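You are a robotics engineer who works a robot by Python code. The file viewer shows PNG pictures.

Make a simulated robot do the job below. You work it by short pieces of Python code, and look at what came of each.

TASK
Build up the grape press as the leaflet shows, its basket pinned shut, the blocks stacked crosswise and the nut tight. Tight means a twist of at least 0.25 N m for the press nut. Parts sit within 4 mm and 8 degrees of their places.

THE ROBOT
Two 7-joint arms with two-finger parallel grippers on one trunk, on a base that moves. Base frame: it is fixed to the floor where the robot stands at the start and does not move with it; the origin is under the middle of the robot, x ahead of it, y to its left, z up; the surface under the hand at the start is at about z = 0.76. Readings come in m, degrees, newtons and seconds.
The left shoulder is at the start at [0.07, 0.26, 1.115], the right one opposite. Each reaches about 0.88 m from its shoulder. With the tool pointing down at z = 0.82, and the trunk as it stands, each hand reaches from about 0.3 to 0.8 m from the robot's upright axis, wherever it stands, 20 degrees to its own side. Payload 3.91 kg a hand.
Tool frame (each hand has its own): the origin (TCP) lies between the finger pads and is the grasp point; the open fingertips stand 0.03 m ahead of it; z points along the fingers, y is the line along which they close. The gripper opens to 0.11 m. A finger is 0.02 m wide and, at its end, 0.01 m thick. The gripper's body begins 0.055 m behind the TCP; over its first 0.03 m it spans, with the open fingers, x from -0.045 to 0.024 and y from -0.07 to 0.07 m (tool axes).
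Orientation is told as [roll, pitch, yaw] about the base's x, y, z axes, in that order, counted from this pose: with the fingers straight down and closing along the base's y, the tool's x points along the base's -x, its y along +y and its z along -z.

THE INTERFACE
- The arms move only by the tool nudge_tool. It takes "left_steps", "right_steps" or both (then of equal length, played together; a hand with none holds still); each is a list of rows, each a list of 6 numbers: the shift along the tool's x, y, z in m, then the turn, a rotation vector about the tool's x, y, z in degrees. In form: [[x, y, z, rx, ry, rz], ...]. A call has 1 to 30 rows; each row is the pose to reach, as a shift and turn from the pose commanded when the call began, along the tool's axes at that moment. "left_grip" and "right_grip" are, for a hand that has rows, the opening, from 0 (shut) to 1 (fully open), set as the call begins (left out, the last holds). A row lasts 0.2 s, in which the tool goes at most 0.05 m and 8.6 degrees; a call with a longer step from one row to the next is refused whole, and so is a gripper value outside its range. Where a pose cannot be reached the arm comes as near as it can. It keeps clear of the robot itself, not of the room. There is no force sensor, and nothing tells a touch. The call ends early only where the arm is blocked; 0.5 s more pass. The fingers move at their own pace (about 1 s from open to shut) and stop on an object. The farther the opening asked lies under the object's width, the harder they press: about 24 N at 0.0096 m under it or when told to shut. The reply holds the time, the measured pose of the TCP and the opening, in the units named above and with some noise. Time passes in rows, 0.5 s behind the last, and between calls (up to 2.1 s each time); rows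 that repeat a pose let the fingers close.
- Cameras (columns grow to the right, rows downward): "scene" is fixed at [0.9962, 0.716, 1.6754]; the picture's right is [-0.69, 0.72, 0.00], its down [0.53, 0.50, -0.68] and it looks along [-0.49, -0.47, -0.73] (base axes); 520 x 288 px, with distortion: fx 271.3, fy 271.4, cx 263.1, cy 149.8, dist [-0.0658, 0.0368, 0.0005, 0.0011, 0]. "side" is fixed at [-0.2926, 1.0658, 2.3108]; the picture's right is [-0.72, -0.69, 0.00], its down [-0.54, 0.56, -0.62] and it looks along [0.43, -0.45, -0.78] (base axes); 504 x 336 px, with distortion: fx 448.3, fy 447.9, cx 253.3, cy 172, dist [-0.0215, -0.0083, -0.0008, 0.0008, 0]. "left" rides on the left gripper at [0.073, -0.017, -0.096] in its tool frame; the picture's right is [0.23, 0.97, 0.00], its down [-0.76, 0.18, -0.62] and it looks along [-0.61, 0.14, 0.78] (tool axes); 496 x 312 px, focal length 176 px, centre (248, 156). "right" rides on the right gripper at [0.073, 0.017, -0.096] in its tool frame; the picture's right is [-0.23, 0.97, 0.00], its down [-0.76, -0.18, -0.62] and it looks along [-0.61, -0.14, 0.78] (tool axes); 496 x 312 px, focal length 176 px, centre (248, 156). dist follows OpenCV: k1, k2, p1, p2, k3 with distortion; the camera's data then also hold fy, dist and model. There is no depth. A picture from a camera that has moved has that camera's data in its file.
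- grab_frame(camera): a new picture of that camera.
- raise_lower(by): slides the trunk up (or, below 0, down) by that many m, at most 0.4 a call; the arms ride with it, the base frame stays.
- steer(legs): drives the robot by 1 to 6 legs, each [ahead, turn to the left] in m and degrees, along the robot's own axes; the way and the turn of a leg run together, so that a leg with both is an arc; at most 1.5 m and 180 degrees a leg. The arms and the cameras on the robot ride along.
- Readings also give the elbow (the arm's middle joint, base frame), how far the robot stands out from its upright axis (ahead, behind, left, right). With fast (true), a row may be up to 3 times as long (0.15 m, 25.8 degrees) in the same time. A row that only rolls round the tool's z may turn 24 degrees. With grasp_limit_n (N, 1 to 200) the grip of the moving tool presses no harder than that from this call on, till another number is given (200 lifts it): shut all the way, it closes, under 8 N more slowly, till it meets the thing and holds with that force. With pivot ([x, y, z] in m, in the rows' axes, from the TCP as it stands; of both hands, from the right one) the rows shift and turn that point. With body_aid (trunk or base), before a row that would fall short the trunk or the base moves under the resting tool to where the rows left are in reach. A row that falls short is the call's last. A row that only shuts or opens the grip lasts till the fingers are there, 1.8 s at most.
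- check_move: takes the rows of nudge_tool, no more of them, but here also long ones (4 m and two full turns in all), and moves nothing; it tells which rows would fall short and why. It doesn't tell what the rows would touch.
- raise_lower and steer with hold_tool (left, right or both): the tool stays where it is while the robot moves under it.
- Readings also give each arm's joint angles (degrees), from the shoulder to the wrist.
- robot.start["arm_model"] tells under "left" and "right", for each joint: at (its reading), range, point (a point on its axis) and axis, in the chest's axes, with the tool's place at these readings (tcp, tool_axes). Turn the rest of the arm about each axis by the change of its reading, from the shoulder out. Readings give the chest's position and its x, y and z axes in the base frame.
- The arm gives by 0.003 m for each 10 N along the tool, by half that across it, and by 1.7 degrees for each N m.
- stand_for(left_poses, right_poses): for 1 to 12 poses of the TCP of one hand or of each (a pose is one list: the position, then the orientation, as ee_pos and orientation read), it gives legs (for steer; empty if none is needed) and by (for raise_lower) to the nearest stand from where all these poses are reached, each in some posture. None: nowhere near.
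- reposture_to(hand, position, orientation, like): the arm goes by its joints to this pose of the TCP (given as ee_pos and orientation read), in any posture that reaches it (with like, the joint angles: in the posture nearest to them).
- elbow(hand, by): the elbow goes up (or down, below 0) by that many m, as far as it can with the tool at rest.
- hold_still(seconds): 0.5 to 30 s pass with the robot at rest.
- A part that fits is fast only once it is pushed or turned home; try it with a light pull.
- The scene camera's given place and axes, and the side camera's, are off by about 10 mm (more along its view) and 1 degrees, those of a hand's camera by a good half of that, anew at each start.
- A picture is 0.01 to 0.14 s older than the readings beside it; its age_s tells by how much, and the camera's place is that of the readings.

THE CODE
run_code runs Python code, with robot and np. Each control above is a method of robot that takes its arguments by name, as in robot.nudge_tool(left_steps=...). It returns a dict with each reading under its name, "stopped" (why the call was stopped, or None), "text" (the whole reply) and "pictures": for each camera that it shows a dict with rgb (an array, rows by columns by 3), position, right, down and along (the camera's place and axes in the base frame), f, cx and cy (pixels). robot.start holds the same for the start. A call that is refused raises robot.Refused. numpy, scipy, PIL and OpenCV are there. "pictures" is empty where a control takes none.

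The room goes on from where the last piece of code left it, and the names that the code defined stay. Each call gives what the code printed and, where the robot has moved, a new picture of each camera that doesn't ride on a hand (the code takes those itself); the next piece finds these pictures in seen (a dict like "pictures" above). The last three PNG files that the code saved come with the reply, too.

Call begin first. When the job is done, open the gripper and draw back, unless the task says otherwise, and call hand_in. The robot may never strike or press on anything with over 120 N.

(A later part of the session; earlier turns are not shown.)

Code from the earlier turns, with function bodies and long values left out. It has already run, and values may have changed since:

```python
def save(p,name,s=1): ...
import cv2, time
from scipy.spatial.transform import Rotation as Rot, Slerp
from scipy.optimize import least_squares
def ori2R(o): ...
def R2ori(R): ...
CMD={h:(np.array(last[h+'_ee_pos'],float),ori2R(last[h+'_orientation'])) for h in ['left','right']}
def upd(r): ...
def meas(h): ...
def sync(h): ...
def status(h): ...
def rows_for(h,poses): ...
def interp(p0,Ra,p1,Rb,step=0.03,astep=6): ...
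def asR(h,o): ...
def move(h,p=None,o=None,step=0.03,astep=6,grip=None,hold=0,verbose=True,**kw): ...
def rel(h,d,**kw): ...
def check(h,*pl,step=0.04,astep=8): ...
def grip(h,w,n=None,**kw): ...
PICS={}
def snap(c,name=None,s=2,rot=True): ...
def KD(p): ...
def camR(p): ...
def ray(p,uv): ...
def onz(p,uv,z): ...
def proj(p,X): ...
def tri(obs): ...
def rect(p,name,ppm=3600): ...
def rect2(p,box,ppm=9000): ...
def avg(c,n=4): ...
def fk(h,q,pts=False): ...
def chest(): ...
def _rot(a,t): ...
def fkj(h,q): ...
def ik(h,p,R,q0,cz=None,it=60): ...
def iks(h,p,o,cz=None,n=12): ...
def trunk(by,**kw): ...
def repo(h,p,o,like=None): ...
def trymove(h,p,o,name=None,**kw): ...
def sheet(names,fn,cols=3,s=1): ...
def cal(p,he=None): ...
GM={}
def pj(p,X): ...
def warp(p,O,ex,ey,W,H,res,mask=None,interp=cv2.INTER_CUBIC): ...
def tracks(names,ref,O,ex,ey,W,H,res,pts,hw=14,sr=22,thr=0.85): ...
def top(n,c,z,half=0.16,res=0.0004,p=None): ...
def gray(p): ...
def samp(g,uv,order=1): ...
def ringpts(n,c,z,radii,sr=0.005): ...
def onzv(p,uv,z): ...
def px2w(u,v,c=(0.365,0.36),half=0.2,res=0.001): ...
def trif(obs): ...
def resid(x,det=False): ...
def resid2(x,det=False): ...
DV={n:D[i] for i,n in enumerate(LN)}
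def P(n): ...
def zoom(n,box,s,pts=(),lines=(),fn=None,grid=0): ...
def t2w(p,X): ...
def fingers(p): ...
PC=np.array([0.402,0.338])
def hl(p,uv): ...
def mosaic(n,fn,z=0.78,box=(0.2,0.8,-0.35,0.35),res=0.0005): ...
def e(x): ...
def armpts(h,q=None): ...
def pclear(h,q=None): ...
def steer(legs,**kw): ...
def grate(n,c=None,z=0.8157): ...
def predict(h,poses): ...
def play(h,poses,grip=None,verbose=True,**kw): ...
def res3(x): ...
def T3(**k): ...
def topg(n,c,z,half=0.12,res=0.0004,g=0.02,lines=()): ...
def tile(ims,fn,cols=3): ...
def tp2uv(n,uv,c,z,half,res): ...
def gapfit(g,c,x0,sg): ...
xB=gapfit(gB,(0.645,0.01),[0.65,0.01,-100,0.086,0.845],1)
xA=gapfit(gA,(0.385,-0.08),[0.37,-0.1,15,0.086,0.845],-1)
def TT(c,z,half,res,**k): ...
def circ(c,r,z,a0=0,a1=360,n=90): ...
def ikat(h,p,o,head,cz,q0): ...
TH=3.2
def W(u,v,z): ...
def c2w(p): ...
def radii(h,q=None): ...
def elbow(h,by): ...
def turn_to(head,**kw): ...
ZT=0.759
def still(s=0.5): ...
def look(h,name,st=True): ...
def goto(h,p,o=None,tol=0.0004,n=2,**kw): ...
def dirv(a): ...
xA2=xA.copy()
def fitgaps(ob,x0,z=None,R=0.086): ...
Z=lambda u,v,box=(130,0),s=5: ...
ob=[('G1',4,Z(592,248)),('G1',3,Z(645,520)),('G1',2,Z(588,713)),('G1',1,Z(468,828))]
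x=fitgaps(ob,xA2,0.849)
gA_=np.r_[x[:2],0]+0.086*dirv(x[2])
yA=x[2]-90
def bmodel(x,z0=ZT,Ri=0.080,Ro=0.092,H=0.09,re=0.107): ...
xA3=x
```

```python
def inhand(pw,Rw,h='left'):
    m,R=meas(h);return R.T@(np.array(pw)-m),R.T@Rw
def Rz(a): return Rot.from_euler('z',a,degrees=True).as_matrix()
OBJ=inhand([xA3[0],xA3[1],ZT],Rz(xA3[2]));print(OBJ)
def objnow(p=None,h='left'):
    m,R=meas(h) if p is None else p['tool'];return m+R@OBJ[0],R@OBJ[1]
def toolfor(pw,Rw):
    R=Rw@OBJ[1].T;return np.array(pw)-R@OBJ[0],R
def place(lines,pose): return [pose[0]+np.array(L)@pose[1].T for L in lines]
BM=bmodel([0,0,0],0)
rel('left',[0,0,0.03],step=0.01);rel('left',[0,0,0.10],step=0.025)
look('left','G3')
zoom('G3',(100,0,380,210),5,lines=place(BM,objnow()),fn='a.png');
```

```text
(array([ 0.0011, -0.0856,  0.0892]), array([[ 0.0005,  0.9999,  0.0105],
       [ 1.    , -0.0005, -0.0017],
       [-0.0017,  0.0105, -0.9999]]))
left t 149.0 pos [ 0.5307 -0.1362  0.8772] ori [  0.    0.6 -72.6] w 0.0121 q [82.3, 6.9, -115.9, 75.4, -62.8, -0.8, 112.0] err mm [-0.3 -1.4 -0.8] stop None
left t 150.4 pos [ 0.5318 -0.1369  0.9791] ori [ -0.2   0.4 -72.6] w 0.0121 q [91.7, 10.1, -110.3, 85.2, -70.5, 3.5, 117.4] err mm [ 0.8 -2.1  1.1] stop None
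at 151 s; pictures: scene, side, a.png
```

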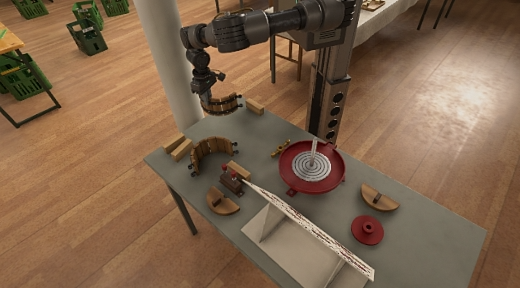

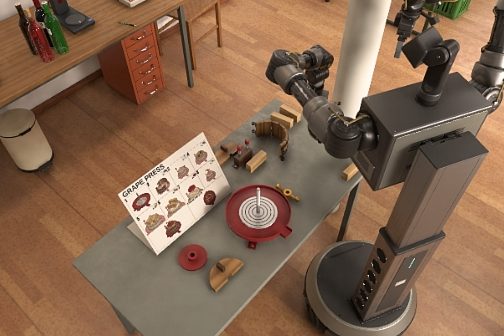

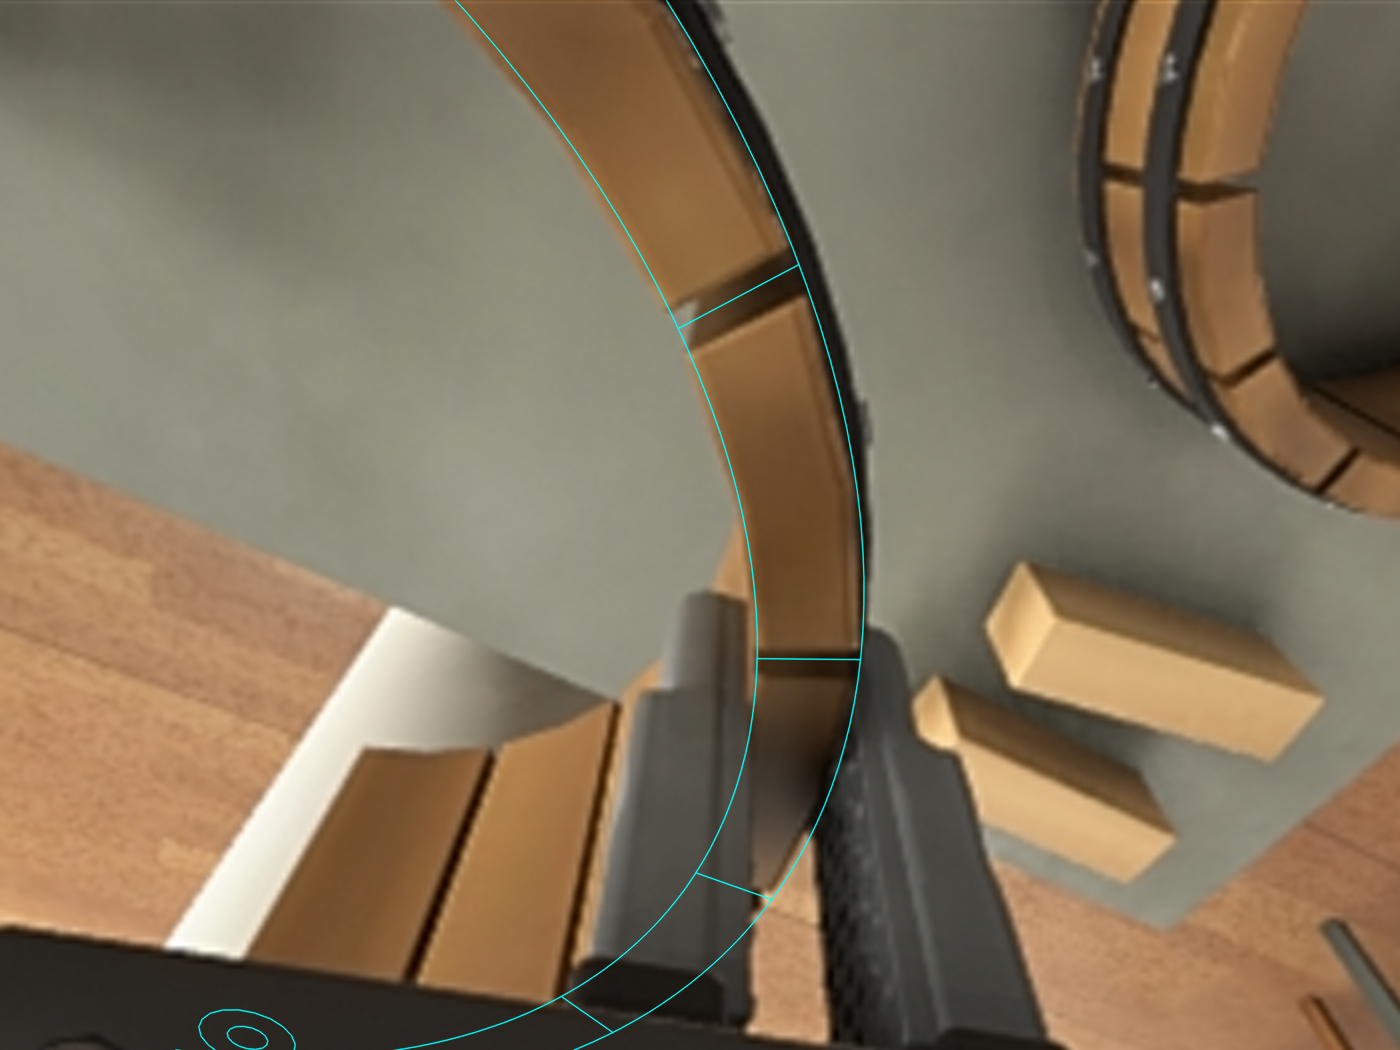

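```python
for n in ['G1','G2','G3','M1','M2','M3','N1','N2','N3','N4']:
    p=PICS[n];m,R=p['tool'];print(n,((R.T@(p['position']-m))*1000).round(2),Rot.from_matrix(R.T@camR(p)).as_euler('xyz',degrees=True).round(2))
move('left',[0.46,0.02,1.0],[0,0,-80]);
trunk(0.08)
turn_to(15)
status('left')
```

```text
G1 [ 73.14 -16.92 -95.36] [-38.55   0.03  76.88]
G2 [ 74.08 -16.44 -95.2 ] [-38.57   0.15  76.84]
G3 [ 73.75 -16.84 -95.93] [-38.58  -0.05  76.87]
M1 [ 71.93 -15.63 -94.85] [-38.69  -0.11  76.83]
M2 [ 73.44 -16.28 -94.32] [-38.7   -0.    76.85]
M3 [ 72.99 -18.35 -96.3 ] [-38.58   0.13  76.93]
N1 [ 74.21 -19.34 -96.97] [-38.46   0.07  76.76]
N2 [ 72.79 -18.54 -96.75] [-38.51   0.16  76.88]
N3 [ 72.47 -19.75 -97.03] [-38.63   0.05  76.88]
N4 [ 73.16 -17.3  -95.96] [-38.43  -0.1   76.83]
left t 152.7 pos [0.4607 0.0184 1.0025] ori [ -0.1   0.4 -79.9] w 0.0121 q [97.9, 29.9, -114.5, 125.8, -69.5, -5.7, 127.9] err mm [ 0.7 -1.6  2.5] stop None
chest [0.0005, -0.0005, 1.4] None
base [0.0052, -0.0014, 14.9] [0.0002, -0.0001, 1.4001] None
pillar 0.181 0.654
left t 157.2 pos [0.3431 0.3062 1.0818] ori [ -0.2   0.5 -40.6] w 0.0121 q [98.4, 29.6, -115.3, 125.7, -68.8, -5.7, 128.0] err mm [0. 0. 0.] stop None
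at 157 s; pictures: scene, side
```

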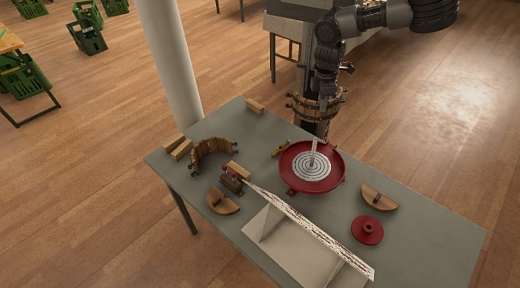

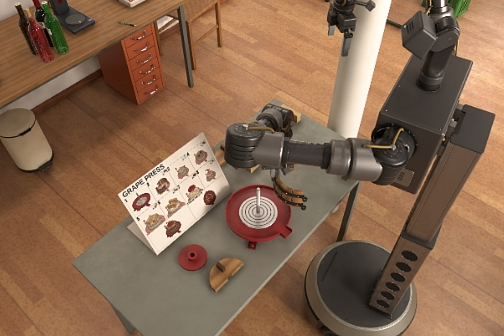

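```python
m0=GM['left'].copy()
tgt=toolfor(W(0.012,0,0.99),Rz(TH));print(tgt[0],R2ori(tgt[1]))
log=[]
for i,(d,dy) in enumerate([([-0.05,0,0],20),([-0.03,-0.03,0],0),([0.0,-0.05,0],0),([0,-0.03,0],-20),([0,0,0],0)]):
    move('left',tgt[0]+d,Rz(dy)@tgt[1],verbose=False);n='H%d'%i;p=look('left',n);m,R=p['tool']
    GM['left']=np.zeros_like(m0);GM['left'][100:]=True;GM['left'][:,232:]=True
    try: g=grate(n)
    except Exception as e: g=e
    GM['left']=m0
    print(n,g,'cam in tool',((R.T@(p['position']-m))*1000).round(2),'cam vs cmd',((CMD['left'][1].T@(p['position']-CMD['left'][0]))*1000).round(2))
sheet(['H%d'%i for i in range(5)],'a.png')
```

```text
[0.4997 0.3414 1.079 ] [ -0.1      0.6    -86.8313]
H0 (array([0.4016, 0.3363, 0.9977]), 83, np.float64(5.3925420847256156e-05)) cam in tool [ 71.91 -17.63 -95.88] cam vs cmd [ 71.77 -15.64 -95.63]
H1 (array([0.401 , 0.3379, 0.9976]), 98, np.float64(5.247896715446232e-05)) cam in tool [ 74.2  -16.55 -94.8 ] cam vs cmd [ 73.62 -16.95 -95.8 ]
H2 (array([0.4014, 0.3391, 0.9982]), 87, np.float64(5.7661235919721776e-05)) cam in tool [ 74.4  -17.94 -96.6 ] cam vs cmd [ 73.6  -16.65 -95.91]
H3 (array([0.404 , 0.3397, 0.9983]), 196, np.float64(6.122758323357479e-05)) cam in tool [ 75.64 -16.18 -95.14] cam vs cmd [ 75.43 -15.13 -95.39]
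H4 (array([0.4018, 0.3386, 1.0032]), 184, np.float64(5.700318530680801e-05)) cam in tool [ 75.52 -16.95 -97.34] cam vs cmd [ 74.79 -16.19 -96.49]
at 167 s; pictures: scene, side, a.png
```

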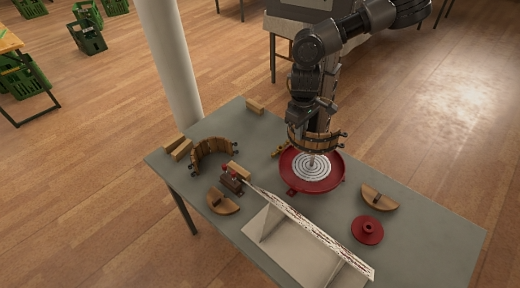

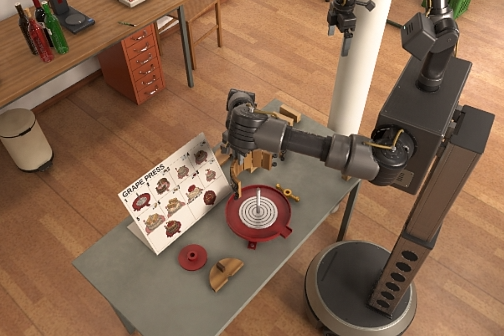

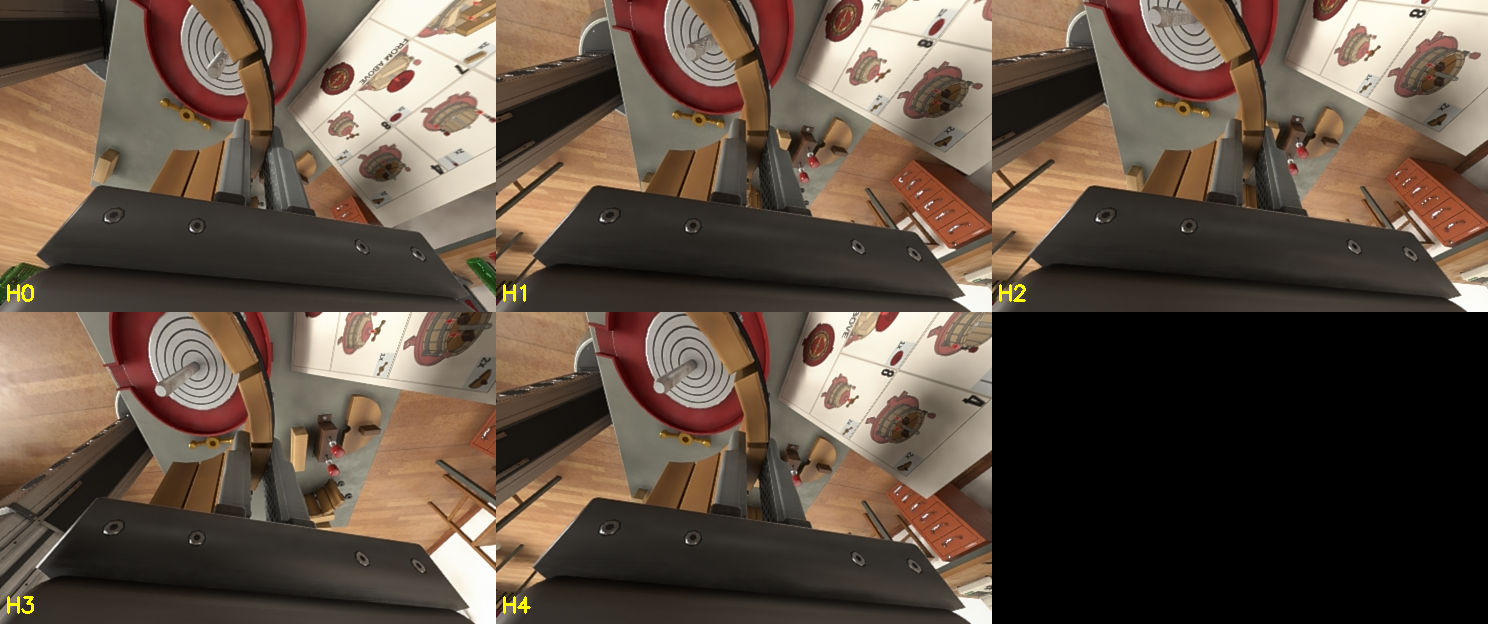

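```python
CT={'left':np.array([0.0733,-0.0170,-0.0959]),'right':np.array([0.0730,0.0170,-0.0960])}
_c=Rot.from_euler('xyz',[-38.56,0.03,76.86],degrees=True).as_matrix()
CR={'left':_c,'right':np.diag([1,-1,1])@_c@np.diag([-1,1,1])}
print(CR['left'].T.round(3),CR['right'].T.round(3))
def usecmd(n):
    p=PICS[n];h=p['cam'];m,R=p['cmd']
    p.setdefault('raw',(p['position'],camR(p),p['tool']))
    p['position']=m+R@CT[h];p['right'],p['down'],p['along']=(R@CR[h]).T;p['tool']=(m,R)
def look(h,name,st=True,cmd=False):
    if st: still()
    p=avg(h,3);p['cmd']=CMD[h];PICS[name]=p;DV.pop(name,None)
    if cmd: usecmd(name)
    return p
def nomask(f,*a,**k):
    sv=dict(GM)
    for h in GM: GM[h]=np.zeros_like(sv[h]);GM[h][205:]=True
    try: return f(*a,**k)
    finally: GM.update(sv)
def selfloc(n,apply=False):
    x,cnt,md=nomask(grate,n);p=P(n);c=p['position'];s=x[2]
    true=np.r_[PC+(c[:2]-x[:2])/s,0.8157+(c[2]-0.8157)/s];d=true-c
    print(n,'true-assumed mm',(d*1000).round(2),cnt,round(md*1000,2))
    if apply:
        q=PICS[n];q['position']=q['position']+d;q['tool']=(q['tool'][0]+d,q['tool'][1])
    return d
for z in [0.93,0.87,0.835]:
    t=toolfor(W(0.008,0,z),Rz(TH));move('left',*t,step=0.02);look('left','H',cmd=True);d=selfloc('H')
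zoom('H',(0,0,496,230),3,lines=place(BM,objnow(PICS['H']))+[circ(PC,0.078,0.8157)],fn='a.png');
```

```text
[[ 0.227  0.974 -0.001]
 [-0.762  0.177 -0.623]
 [-0.607  0.142  0.782]] [[-0.227  0.974  0.001]
 [-0.762 -0.177 -0.623]
 [-0.607 -0.142  0.782]]
left t 170.3 pos [0.4982 0.3426 1.0212] ori [  0.2   0.6 -87. ] w 0.0121 q [92.4, 19.4, -121.6, 83.4, -59.8, 5.1, 53.0] err mm [2.5 1.4 2.2] stop None
H true-assumed mm [2.16 0.84 1.43] 199 0.06
left t 172.1 pos [0.4962 0.342  0.9588] ori [  0.1   0.6 -87. ] w 0.0121 q [86.1, 17.6, -122.7, 77.1, -56.5, 3.0, 49.8] err mm [ 0.5  0.8 -0.2] stop None
H true-assumed mm [1.27 0.34 0.25] 201 0.06
left t 173.4 pos [0.4969 0.3416 0.9247] ori [  0.1   0.7 -87. ] w 0.0121 q [82.0, 16.1, -123.5, 72.0, -54.0, 2.5, 47.4] err mm [1.2 0.4 0.7] stop None
H true-assumed mm [ 1.36  0.5  -0.29] 208 0.06
at 174 s; pictures: scene, side, a.png
```

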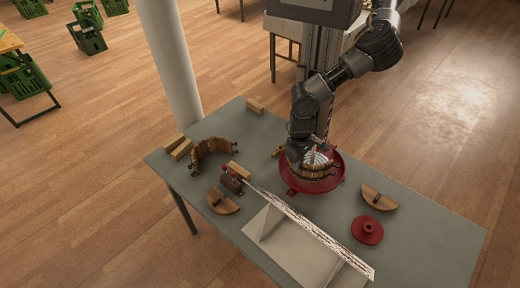

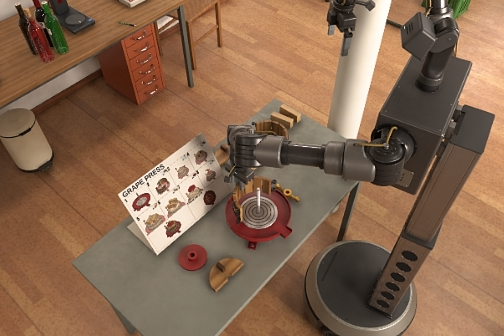

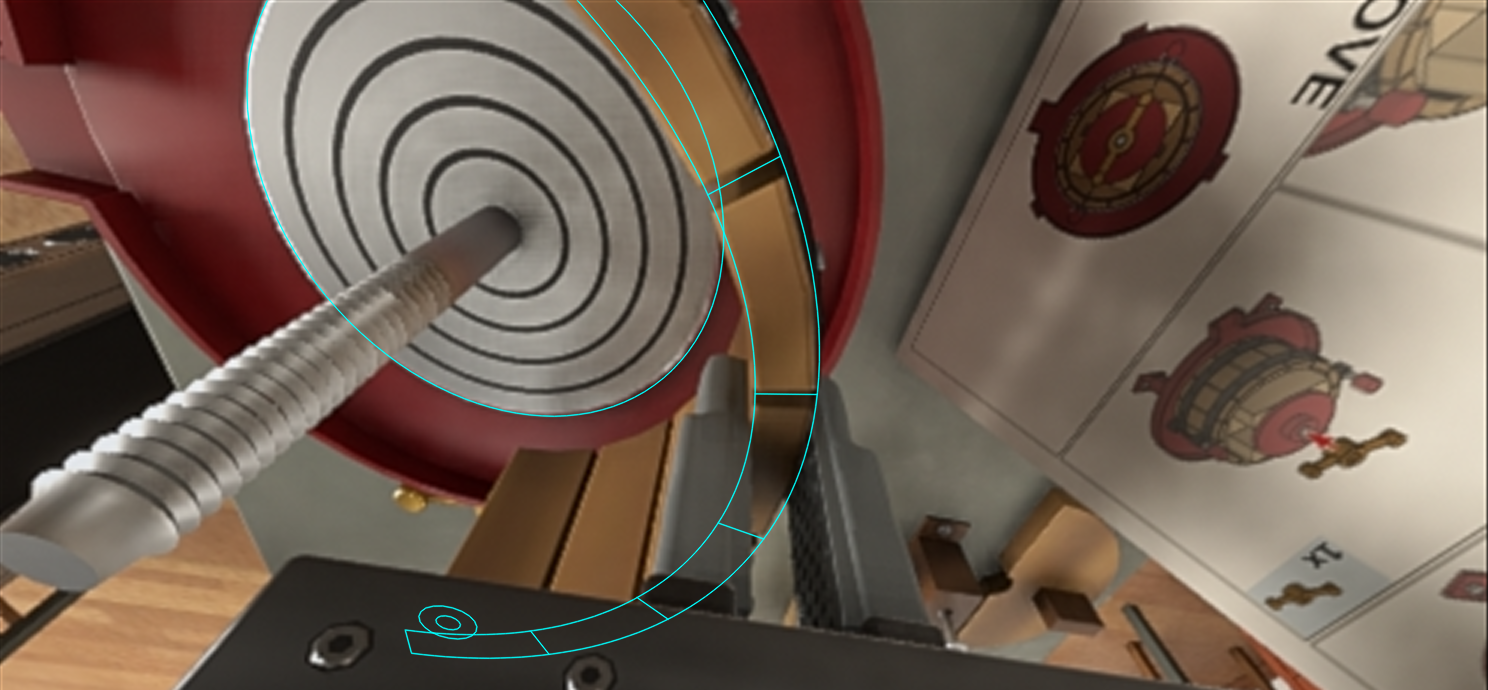

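```python
def shiftcmd(h,d): CMD[h]=(CMD[h][0]+d,CMD[h][1])
shiftcmd('left',np.array([0.0013,0.0005,0]))
def patchshift(a,b,box):
    x0,y0,x1,y1=box;A=gray(PICS[a]).astype(np.float32);B=gray(PICS[b]).astype(np.float32)
    c=cv2.matchTemplate(B[y0-8:y1+8,x0-8:x1+8],A[y0:y1,x0:x1],cv2.TM_CCOEFF_NORMED);j,i=np.unravel_index(c.argmax(),c.shape)
    if min(i,j)<1 or max(i,j)>15: return np.array([i-8,j-8,c.max()])
    return np.array([i-8+(c[j,i-1]-c[j,i+1])/(2*(c[j,i-1]-2*c[j,i]+c[j,i+1])),j-8+(c[j-1,i]-c[j+1,i])/(2*(c[j-1,i]-2*c[j,i]+c[j+1,i])),c.max()]).round(2)
PICS['H0']=PICS['H']
for z in [0.820,0.814,0.811,0.808,0.805,0.802,0.799]:
    t=toolfor(W(0.008,0,z),Rz(TH));move('left',*t,step=0.006,verbose=False);look('left','H',cmd=True);print(z,end=' ');d=selfloc('H')
    s=patchshift('H0','H',(238,45,262,70));print('     slip',s,(meas('left')[0]-CMD['left'][0])*1000)
    if d[2]>0.0012 or np.abs(s[:2]).max()>0.8: break
zoom('H',(0,0,496,230),3,lines=place(BM,objnow(PICS['H']))+[circ(PC,0.078,0.8157)],fn='a.png');
```

```text
0.82 H true-assumed mm [-0.3  -0.37 -0.51] 206 0.06
     slip [-0.01  0.01  0.99] [-0.3778  0.196   0.9   ]
0.814 H true-assumed mm [ 0.16 -0.42 -0.63] 207 0.06
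     slip [0.03 0.05 0.99] [ 0.3222  0.196  -1.    ]
0.811 H true-assumed mm [ 0.24 -0.34 -0.64] 209 0.06
     slip [-0.05 -0.03  0.99] [ 1.7222 -0.404   0.2   ]
0.808 H true-assumed mm [-0.5  -0.19  0.78] 206 0.06
     slip [0.08 0.06 0.99] [ 0.6222 -0.804   0.1   ]
0.805 H true-assumed mm [-0.48  0.1   3.74] 208 0.06
     slip [0.07 0.02 0.99] [ 0.6222 -0.604   3.1   ]
at 180 s; pictures: scene, side, a.png
```

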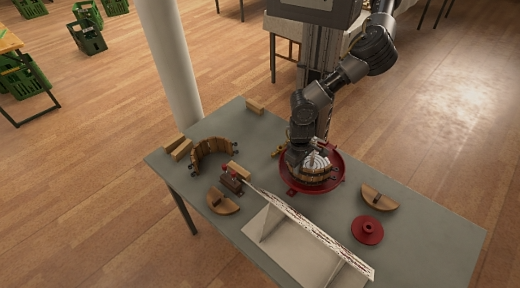

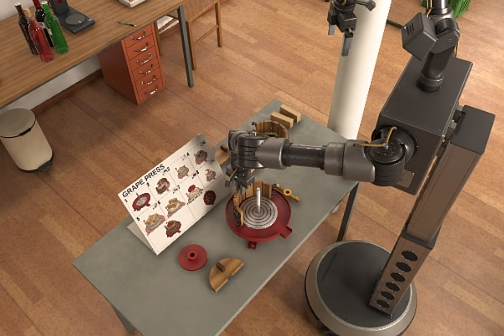

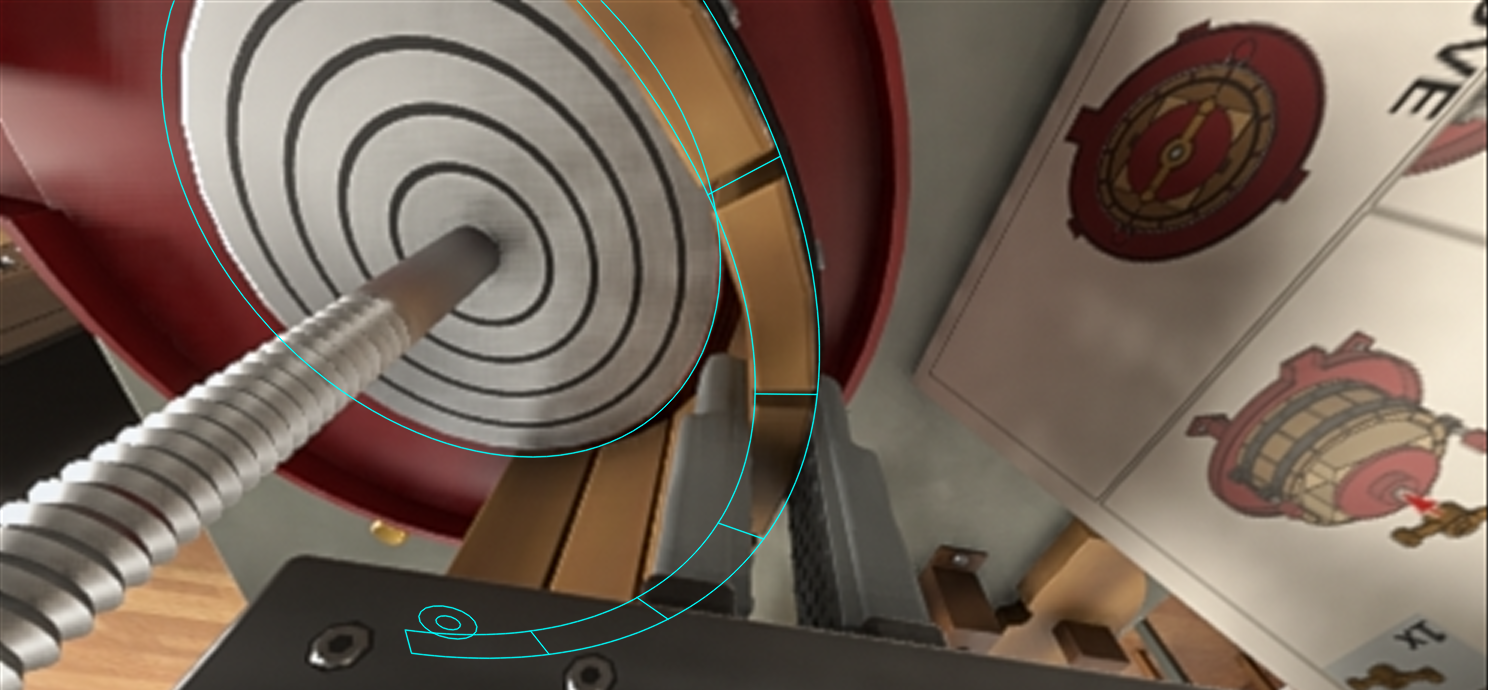

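```python
ZF=0.8088
shiftcmd('left',np.array([0,-0.0003,-0.0006]))
move('left',*toolfor(W(0.008,0,ZF+0.0008),Rz(TH)),step=0.004,verbose=False)
move('left',*toolfor(W(0.0,0,ZF+0.0008),Rz(TH)),step=0.002,verbose=False)
look('left','H',cmd=True);d=selfloc('H')
move('left',*toolfor(W(0.0,0,ZF-0.0004),Rz(TH)),step=0.002,verbose=False)
look('left','H',cmd=True);d=selfloc('H',True);print(patchshift('H0','H',(238,45,262,70)))
zoom('H',(0,0,496,230),3,lines=place(BM,objnow(PICS['H']))+[circ(PC,0.078,0.8157)],fn='a.png');
grip('left',0.03)
rel('left',[0,0,0.04],step=0.015)
look('left','H1',cmd=True);selfloc('H1',True)
zoom('H1',(0,0,496,230),3,lines=place(BM,(W(0,0,ZF),Rz(TH)))+[circ(PC,0.078,0.8157)],fn='b.png');
```

```text
H true-assumed mm [-0.18  0.1   0.26] 208 0.07
H true-assumed mm [-0.56 -0.36  0.37] 205 0.06
[0.07 0.02 0.99]
left t 184.4 pos [0.4868 0.3405 0.8979] ori [ -0.1   0.5 -87. ] w 0.03 q [79.5, 15.6, -125.0, 70.7, -51.4, 1.6, 47.3] err mm [-0.9 -0.3  0.5] stop None
left t 185.5 pos [0.4884 0.3398 0.9393] ori [ -0.1   0.5 -87. ] w 0.03 q [83.9, 17.9, -122.9, 77.1, -55.2, 1.2, 49.7] err mm [ 0.7 -1.   1.9] stop None
H1 true-assumed mm [-0.84 -0.3   1.08] 209 0.05
at 186 s; pictures: scene, side, a.png, b.png
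```

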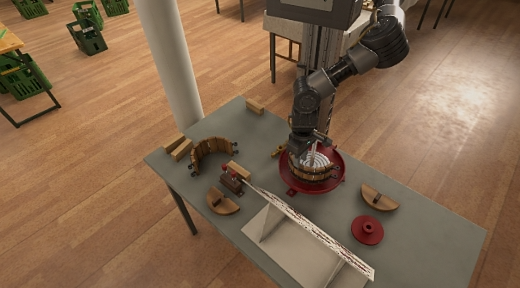

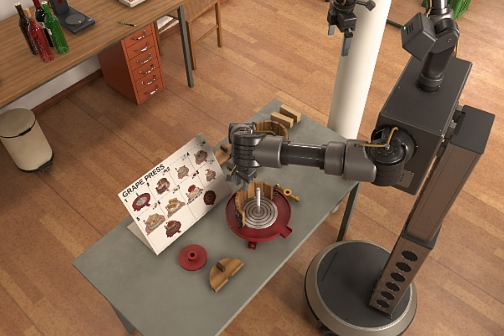

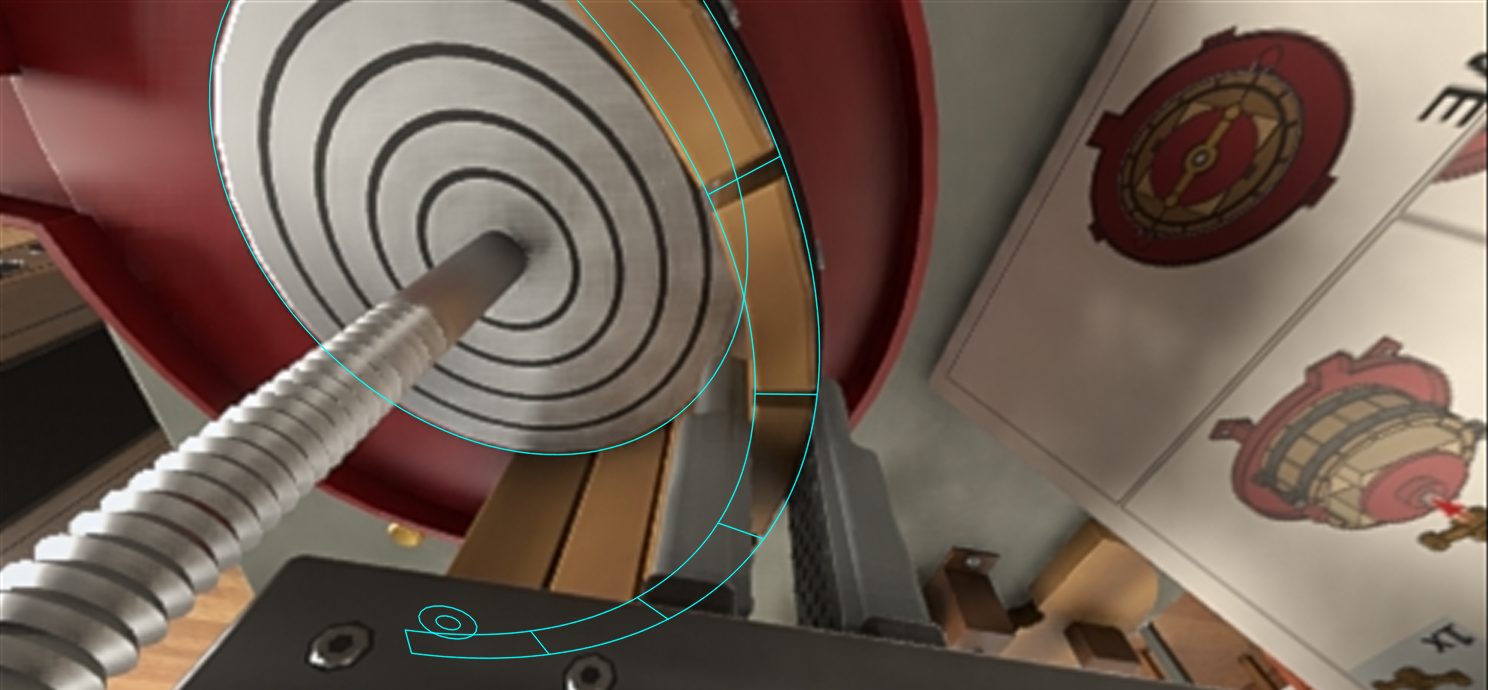

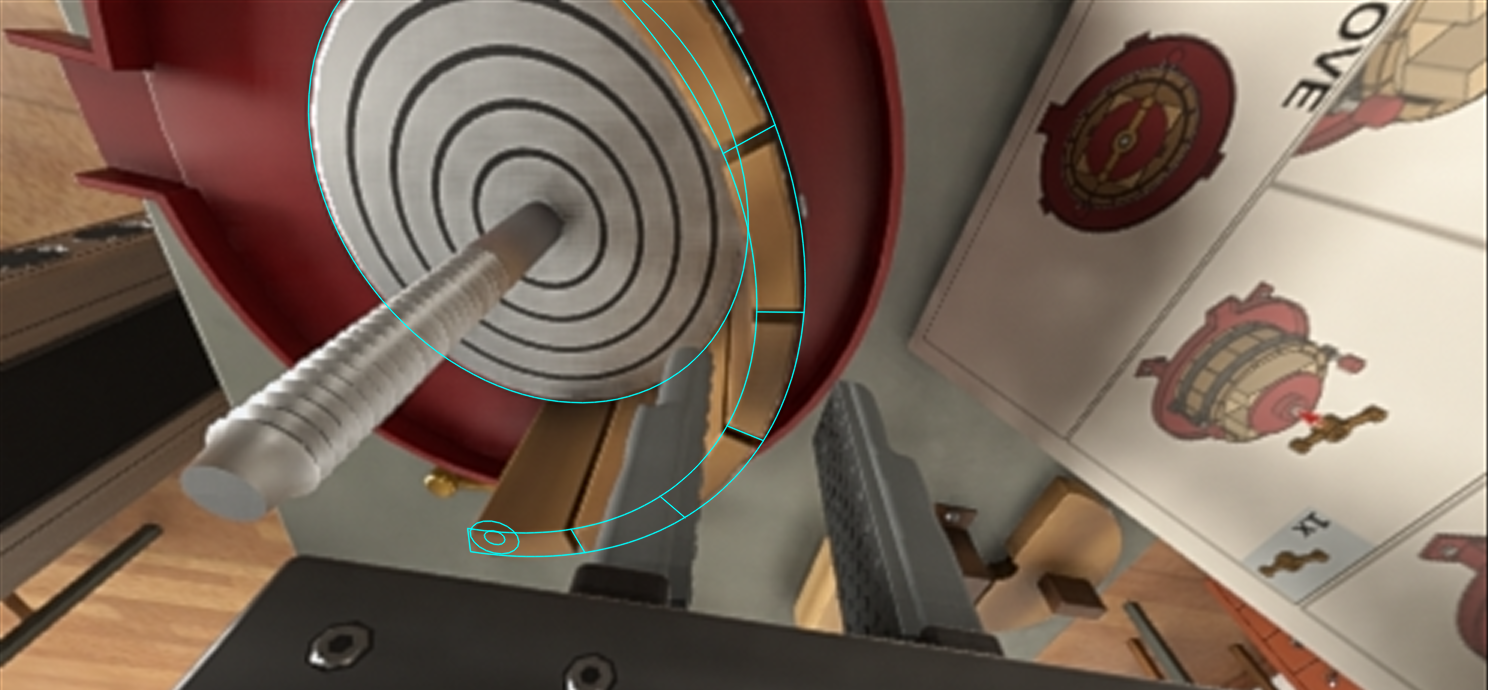

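```python
move('left',[0.488,0.341,1.03],[0,0,TH-90],grip=0.09/0.11)
move('left',[0.41,0.415,1.02],[0,0,TH-90]);look('left','E1',cmd=True);selfloc('E1',True)
move('left',[0.36,0.36,1.02],[0,0,TH-90+60]);look('left','E2',cmd=True);selfloc('E2',True)
move('left',[0.36,0.30,1.02],[0,0,TH-90+60]);look('left','E3',cmd=True);selfloc('E3',True)
tile([topg(n,PC,ZF+0.09,0.13,0.0005,lines=place(BM,(W(0,0,ZF),Rz(TH)))[:7]) for n in ['E1','E2','E3']],'a.png')
e1=W(0,0.107,0);e2=W(0,-0.107,0)
tile([topg(n,e[:2],z,0.026,0.0001,g=0.005,lines=[circ(e,0.0095,0),circ(e,0.004,0)]) for e,z in [(e1,ZF+0.078),(e2,ZF+0.069)] for n in ['E1','E2','E3']],'b.png')
```

```text
left t 187.6 pos [0.488  0.3405 1.0319] ori [  0.2   0.  -87. ] w 0.0903 q [93.6, 21.6, -119.5, 87.4, -61.8, 4.4, 54.3] err mm [ 0.  -0.5  1.9] stop None
left t 189.0 pos [0.4101 0.4145 1.0206] ori [  0.2   0.  -87. ] w 0.0903 q [94.2, 36.7, -122.6, 101.4, -59.5, -2.5, 51.2] err mm [ 0.1 -0.5  0.6] stop None
E1 true-assumed mm [-0.34 -0.39  1.01] 188 0.07
left t 192.5 pos [0.3615 0.3609 1.0217] ori [  0.3  -0.2 -26.9] w 0.0903 q [89.2, 36.5, -115.9, 114.7, -66.0, -11.6, 124.4] err mm [1.5 0.9 1.7] stop None
E2 true-assumed mm [2.34 1.52 1.08] 193 0.09
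left t 194.7 pos [0.3593 0.2999 1.0215] ori [  0.3  -0.2 -26.9] w 0.0903 q [87.6, 28.0, -113.7, 116.6, -68.5, -13.1, 135.0] err mm [-0.7 -0.1  1.5] stop None
E3 true-assumed mm [2.47 0.49 0.4 ] 205 0.08
at 195 s; pictures: scene, side, a.png, b.png
```

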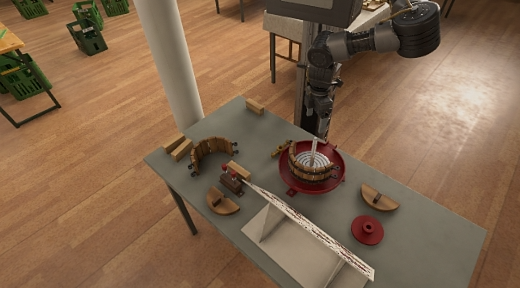

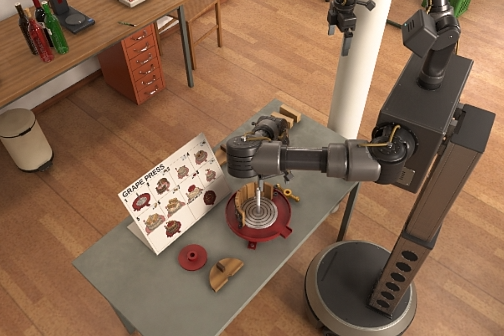

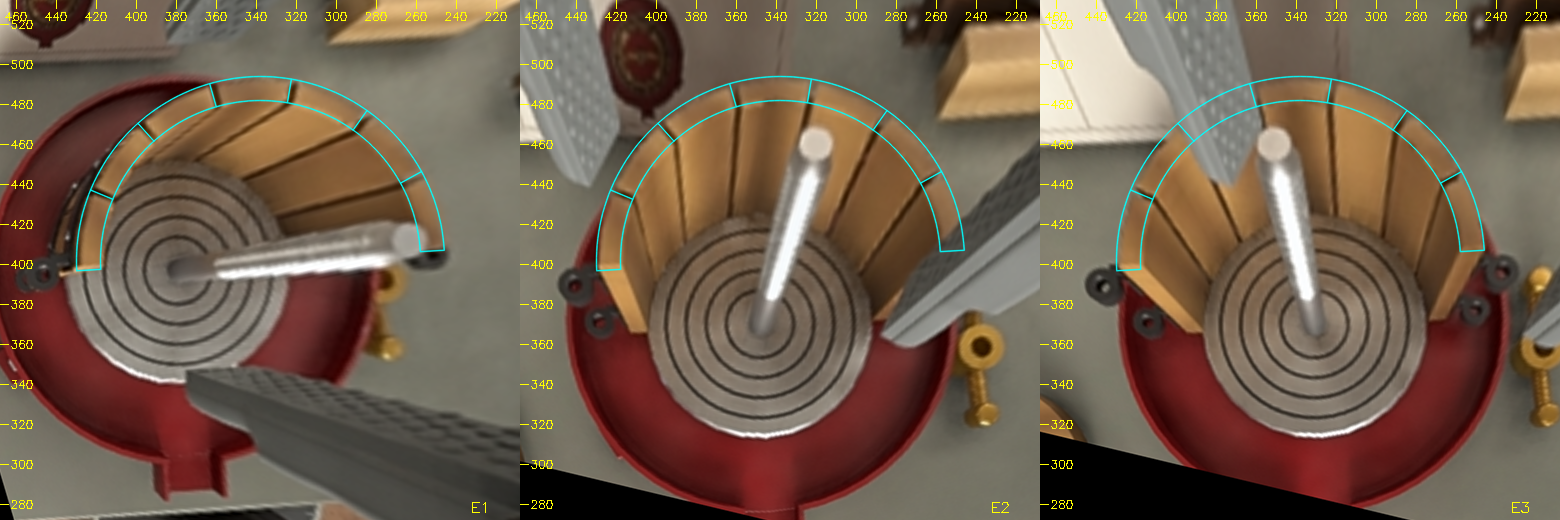

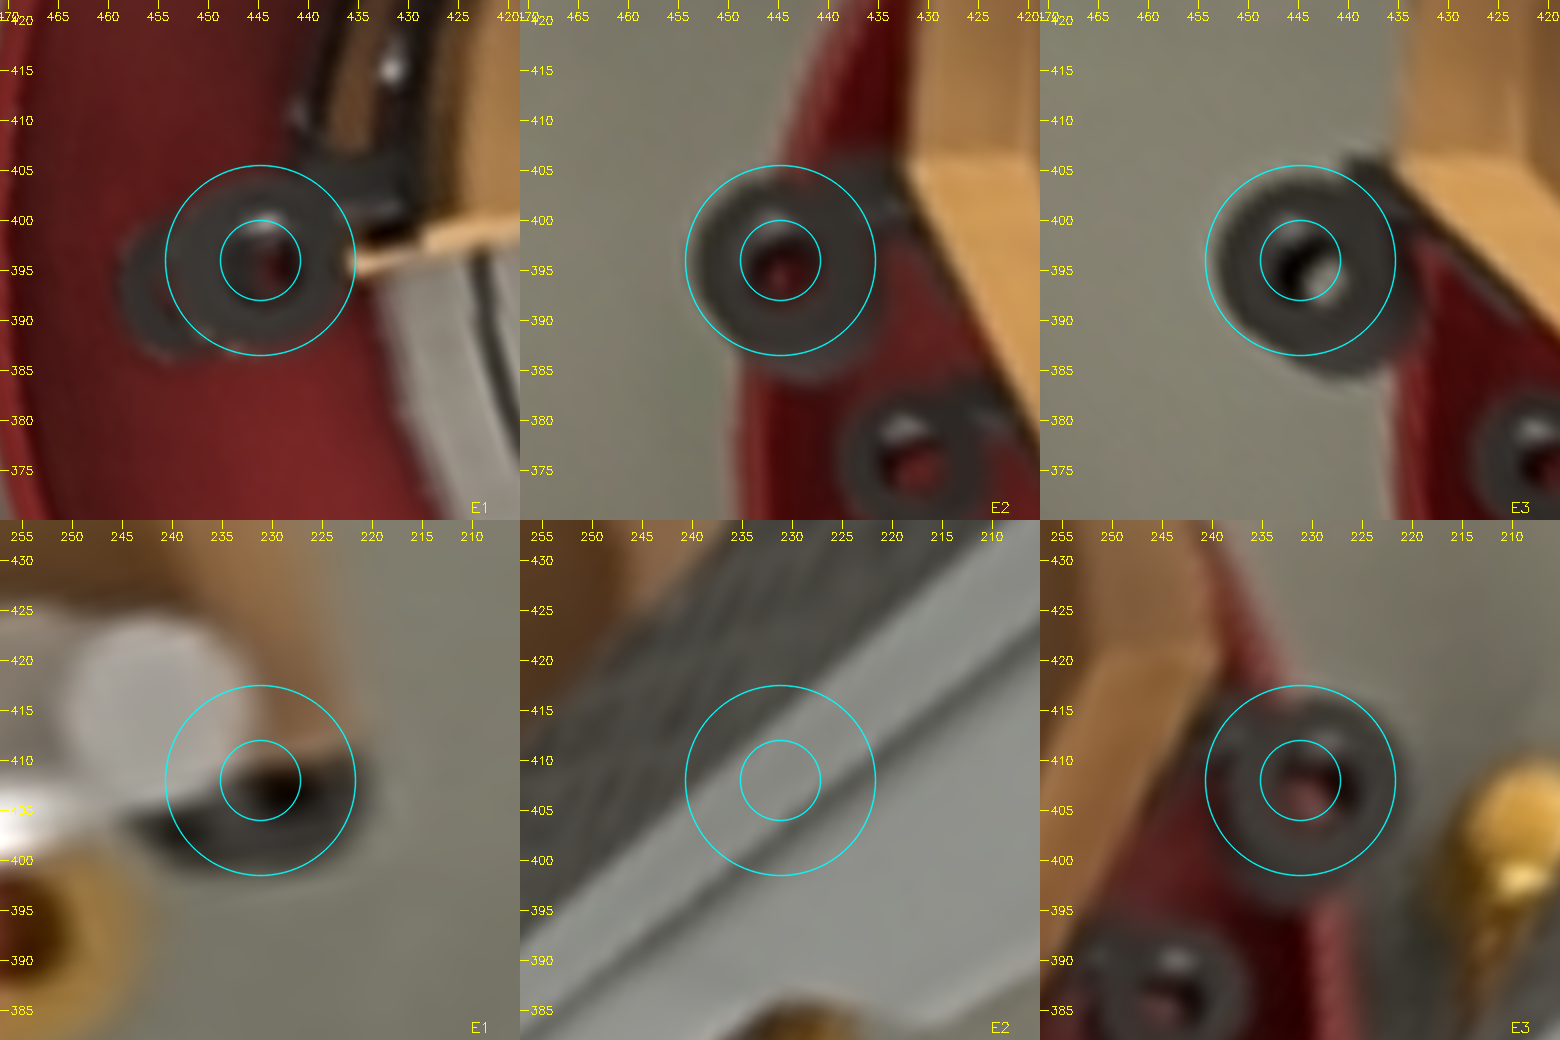

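```python
move('left',[0.36,0.29,1.09],[0,0,-10])
turn_to(-25);trunk(-0.08)
gB_=np.r_[xB[:2],0]+0.086*dirv(xB[2]);yB=xB[2]+90;print(gB_,yB)
move('left',gB_+[0,0,0.97],[0,0,yB],grip=0.045/0.11)
move('left',gB_+[0,0,0.90],[0,0,yB],step=0.02)
def offs(h,n):
    p=PICS[n];m,R=p['cmd'];pos,Rc_,tool=p.get('raw',(p['position'],camR(p),p['tool']))
    a=pos-(m+R@CT[h]);b=tool[0]-m;ra=Rot.from_matrix(Rc_@(R@CR[h]).T).as_rotvec(degrees=True);rb=Rot.from_matrix(tool[1]@R.T).as_rotvec(degrees=True)
    print('read-cmd mm',(a*1000).round(1),(b*1000).round(1),'deg',ra.round(2),rb.round(2))
look('left','G1',cmd=True);offs('left','G1')
zoom('G1',(130,0,380,210),5,lines=bmodel(xB),fn='a.png');
```

```text
left t 196.5 pos [0.3595 0.2872 1.0918] ori [ -0.1  -0.1 -10.1] w 0.0903 q [98.6, 27.0, -113.3, 123.7, -69.4, -4.3, 159.6] err mm [-0.5 -2.8  1.8] stop None
base [-0.0017, -0.0001, -25.1] [-0.0005, -0.0014, 1.4016] None
pillar 0.185 0.319
chest [-0.0003, 0.0004, 1.3232] None
[ 0.6353 -0.0651  0.    ] -7.02713210603784
left t 203.4 pos [ 0.6365 -0.0659  0.9688] ori [ 0.1 -0.1 -7.3] w 0.0453 q [91.2, 19.4, -113.6, 73.5, -68.0, 7.3, 163.3] err mm [ 1.2 -0.8 -1.2] stop None
left t 204.9 pos [ 0.6356 -0.0667  0.8973] ori [ 0.1 -0.2 -7. ] w 0.0453 q [85.1, 16.8, -117.2, 66.8, -61.7, 6.4, 161.2] err mm [ 0.3 -1.6 -2.7] stop None
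read-cmd mm [ 1.3  0.9 -1.3] [ 0.4 -1.4 -2.7] deg [ 0.06 -0.11  0.07] [ 0.07 -0.21  0.03]
at 205 s; pictures: scene, side, a.png
```

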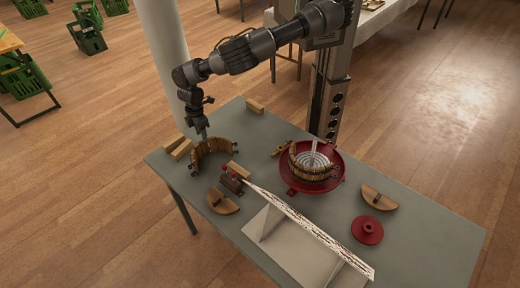

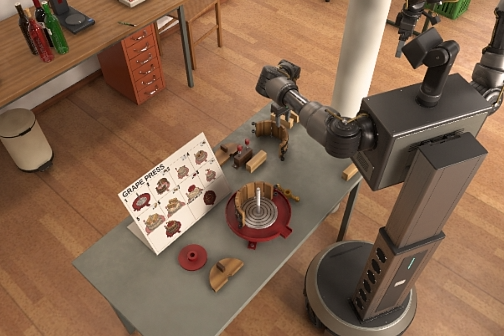

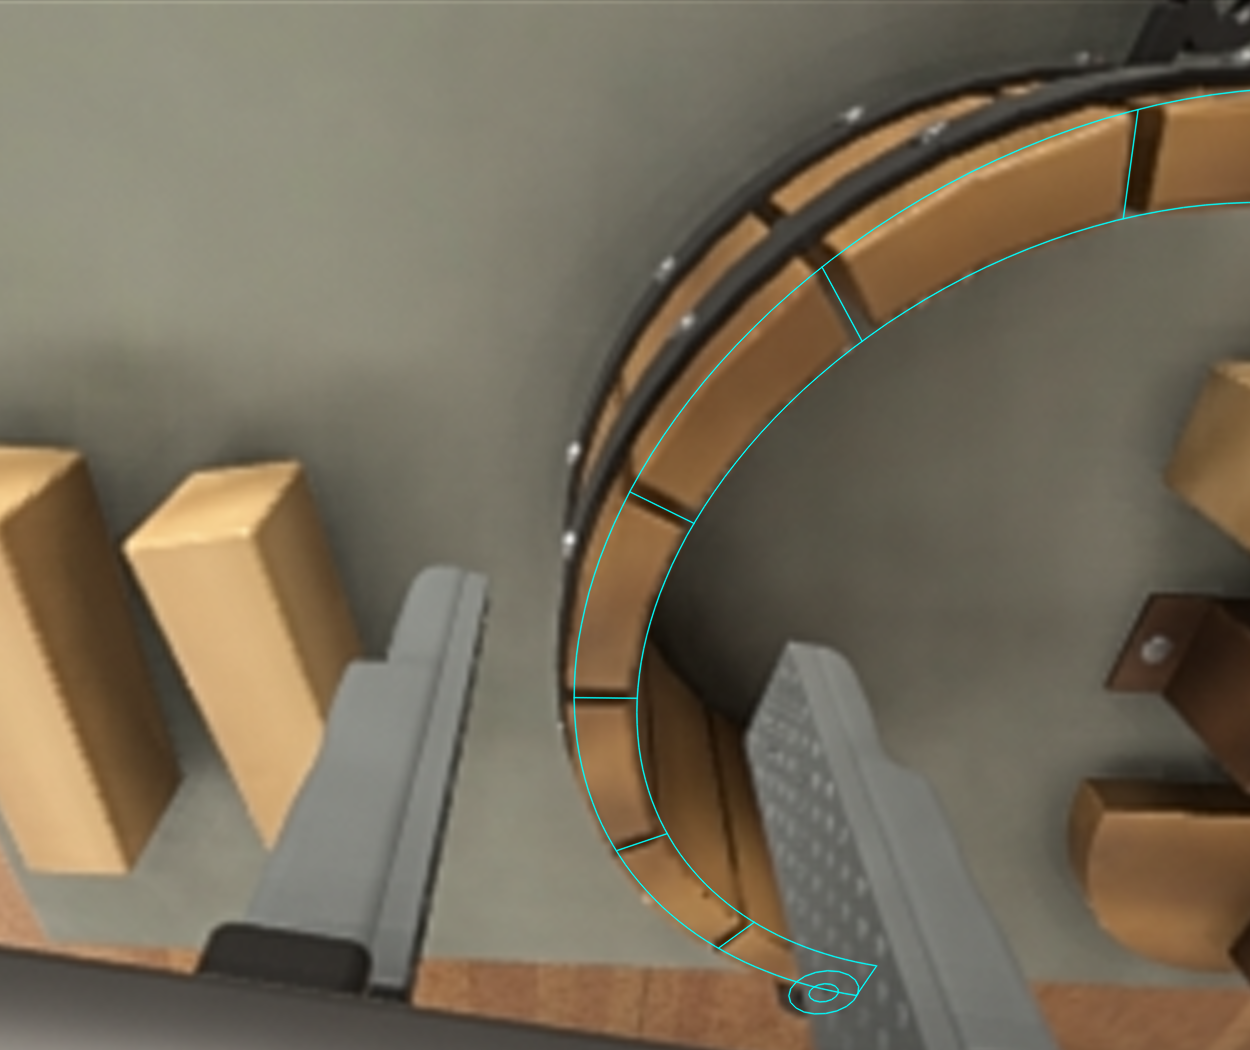

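```python
ob=[('G1',0,Z(1144,162)),('G1',1,Z(850,300)),('G1',2,Z(662,505)),('G1',3,Z(603,696)),('G1',4,Z(638,843))]
x=fitgaps(ob,xB)
zB=x[3]
gB_=np.r_[x[:2],0]+0.086*dirv(x[2]);yB=x[2]+90;print(gB_,yB)
move('left',gB_+[0,0,zB-0.001],[0,0,yB],step=0.012,hold=1)
grip('left',0.02);grip('left',0.0,n=30)
look('left','G2',cmd=True);offs('left','G2')
zoom('G2',(170,0,450,210),5,lines=bmodel(x,zB-0.09),fn='a.png');xB3=x
m,R=CMD['left'];OBJ=(R.T@(np.r_[x[:2],zB-0.09]-m),R.T@Rz(x[2]));print(OBJ)
rel('left',[0,0,0.03],step=0.01);rel('left',[0,0,0.11],step=0.025)
look('left','G3',cmd=True)
zoom('G3',(170,0,450,210),5,lines=place(BM,objnow(PICS['G3'])),fn='b.png');
```

```text
[  0.6456   0.0197 -97.7891   0.8509] [-0.1  0.  -0.1 -0.   0.3 -0.2  0.   0.2 -0.1  0.1]
[ 0.634  -0.0655  0.    ] -7.78914418225672
left t 207.0 pos [ 0.6355 -0.0657  0.8483] ori [ 0.  0. -8.] w 0.0453 q [78.3, 14.5, -115.6, 58.4, -59.8, 4.5, 155.1] err mm [ 1.5 -0.2 -1.6] stop None
left t 207.7 pos [ 0.6356 -0.0658  0.8483] ori [ 0.  0. -8.] w 0.02 q [78.3, 14.5, -115.7, 58.4, -59.8, 4.5, 155.1] err mm [ 1.6 -0.3 -1.6] stop None
left t 208.7 pos [ 0.6342 -0.0672  0.8487] ori [ 0.  0. -8.] w 0.012 q [78.4, 14.6, -115.6, 58.5, -59.8, 4.5, 155.1] err mm [ 0.2 -1.7 -1.2] stop None
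read-cmd mm [ 1.5  0.3 -0.2] [ 0.3 -1.5 -1.2] deg [ 0.03 -0.01 -0.14] [-0.1   0.01 -0.21]
(array([0.   , 0.086, 0.089]), array([[-0., -1.,  0.],
       [-1.,  0., -0.],
       [-0.,  0., -1.]]))
left t 210.2 pos [ 0.6355 -0.0677  0.8791] ori [-0.1  0.  -7.9] w 0.012 q [81.2, 16.5, -113.6, 63.1, -62.8, 3.8, 156.7] err mm [ 1.5 -2.2 -0.8] stop None
left t 211.6 pos [ 0.6362 -0.0658  0.9889] ori [-0.1  0.  -7.9] w 0.012 q [91.6, 20.6, -108.6, 74.2, -72.9, 6.4, 161.8] err mm [ 2.2 -0.3 -1. ] stop None
at 212 s; pictures: scene, side, a.png, b.png
```

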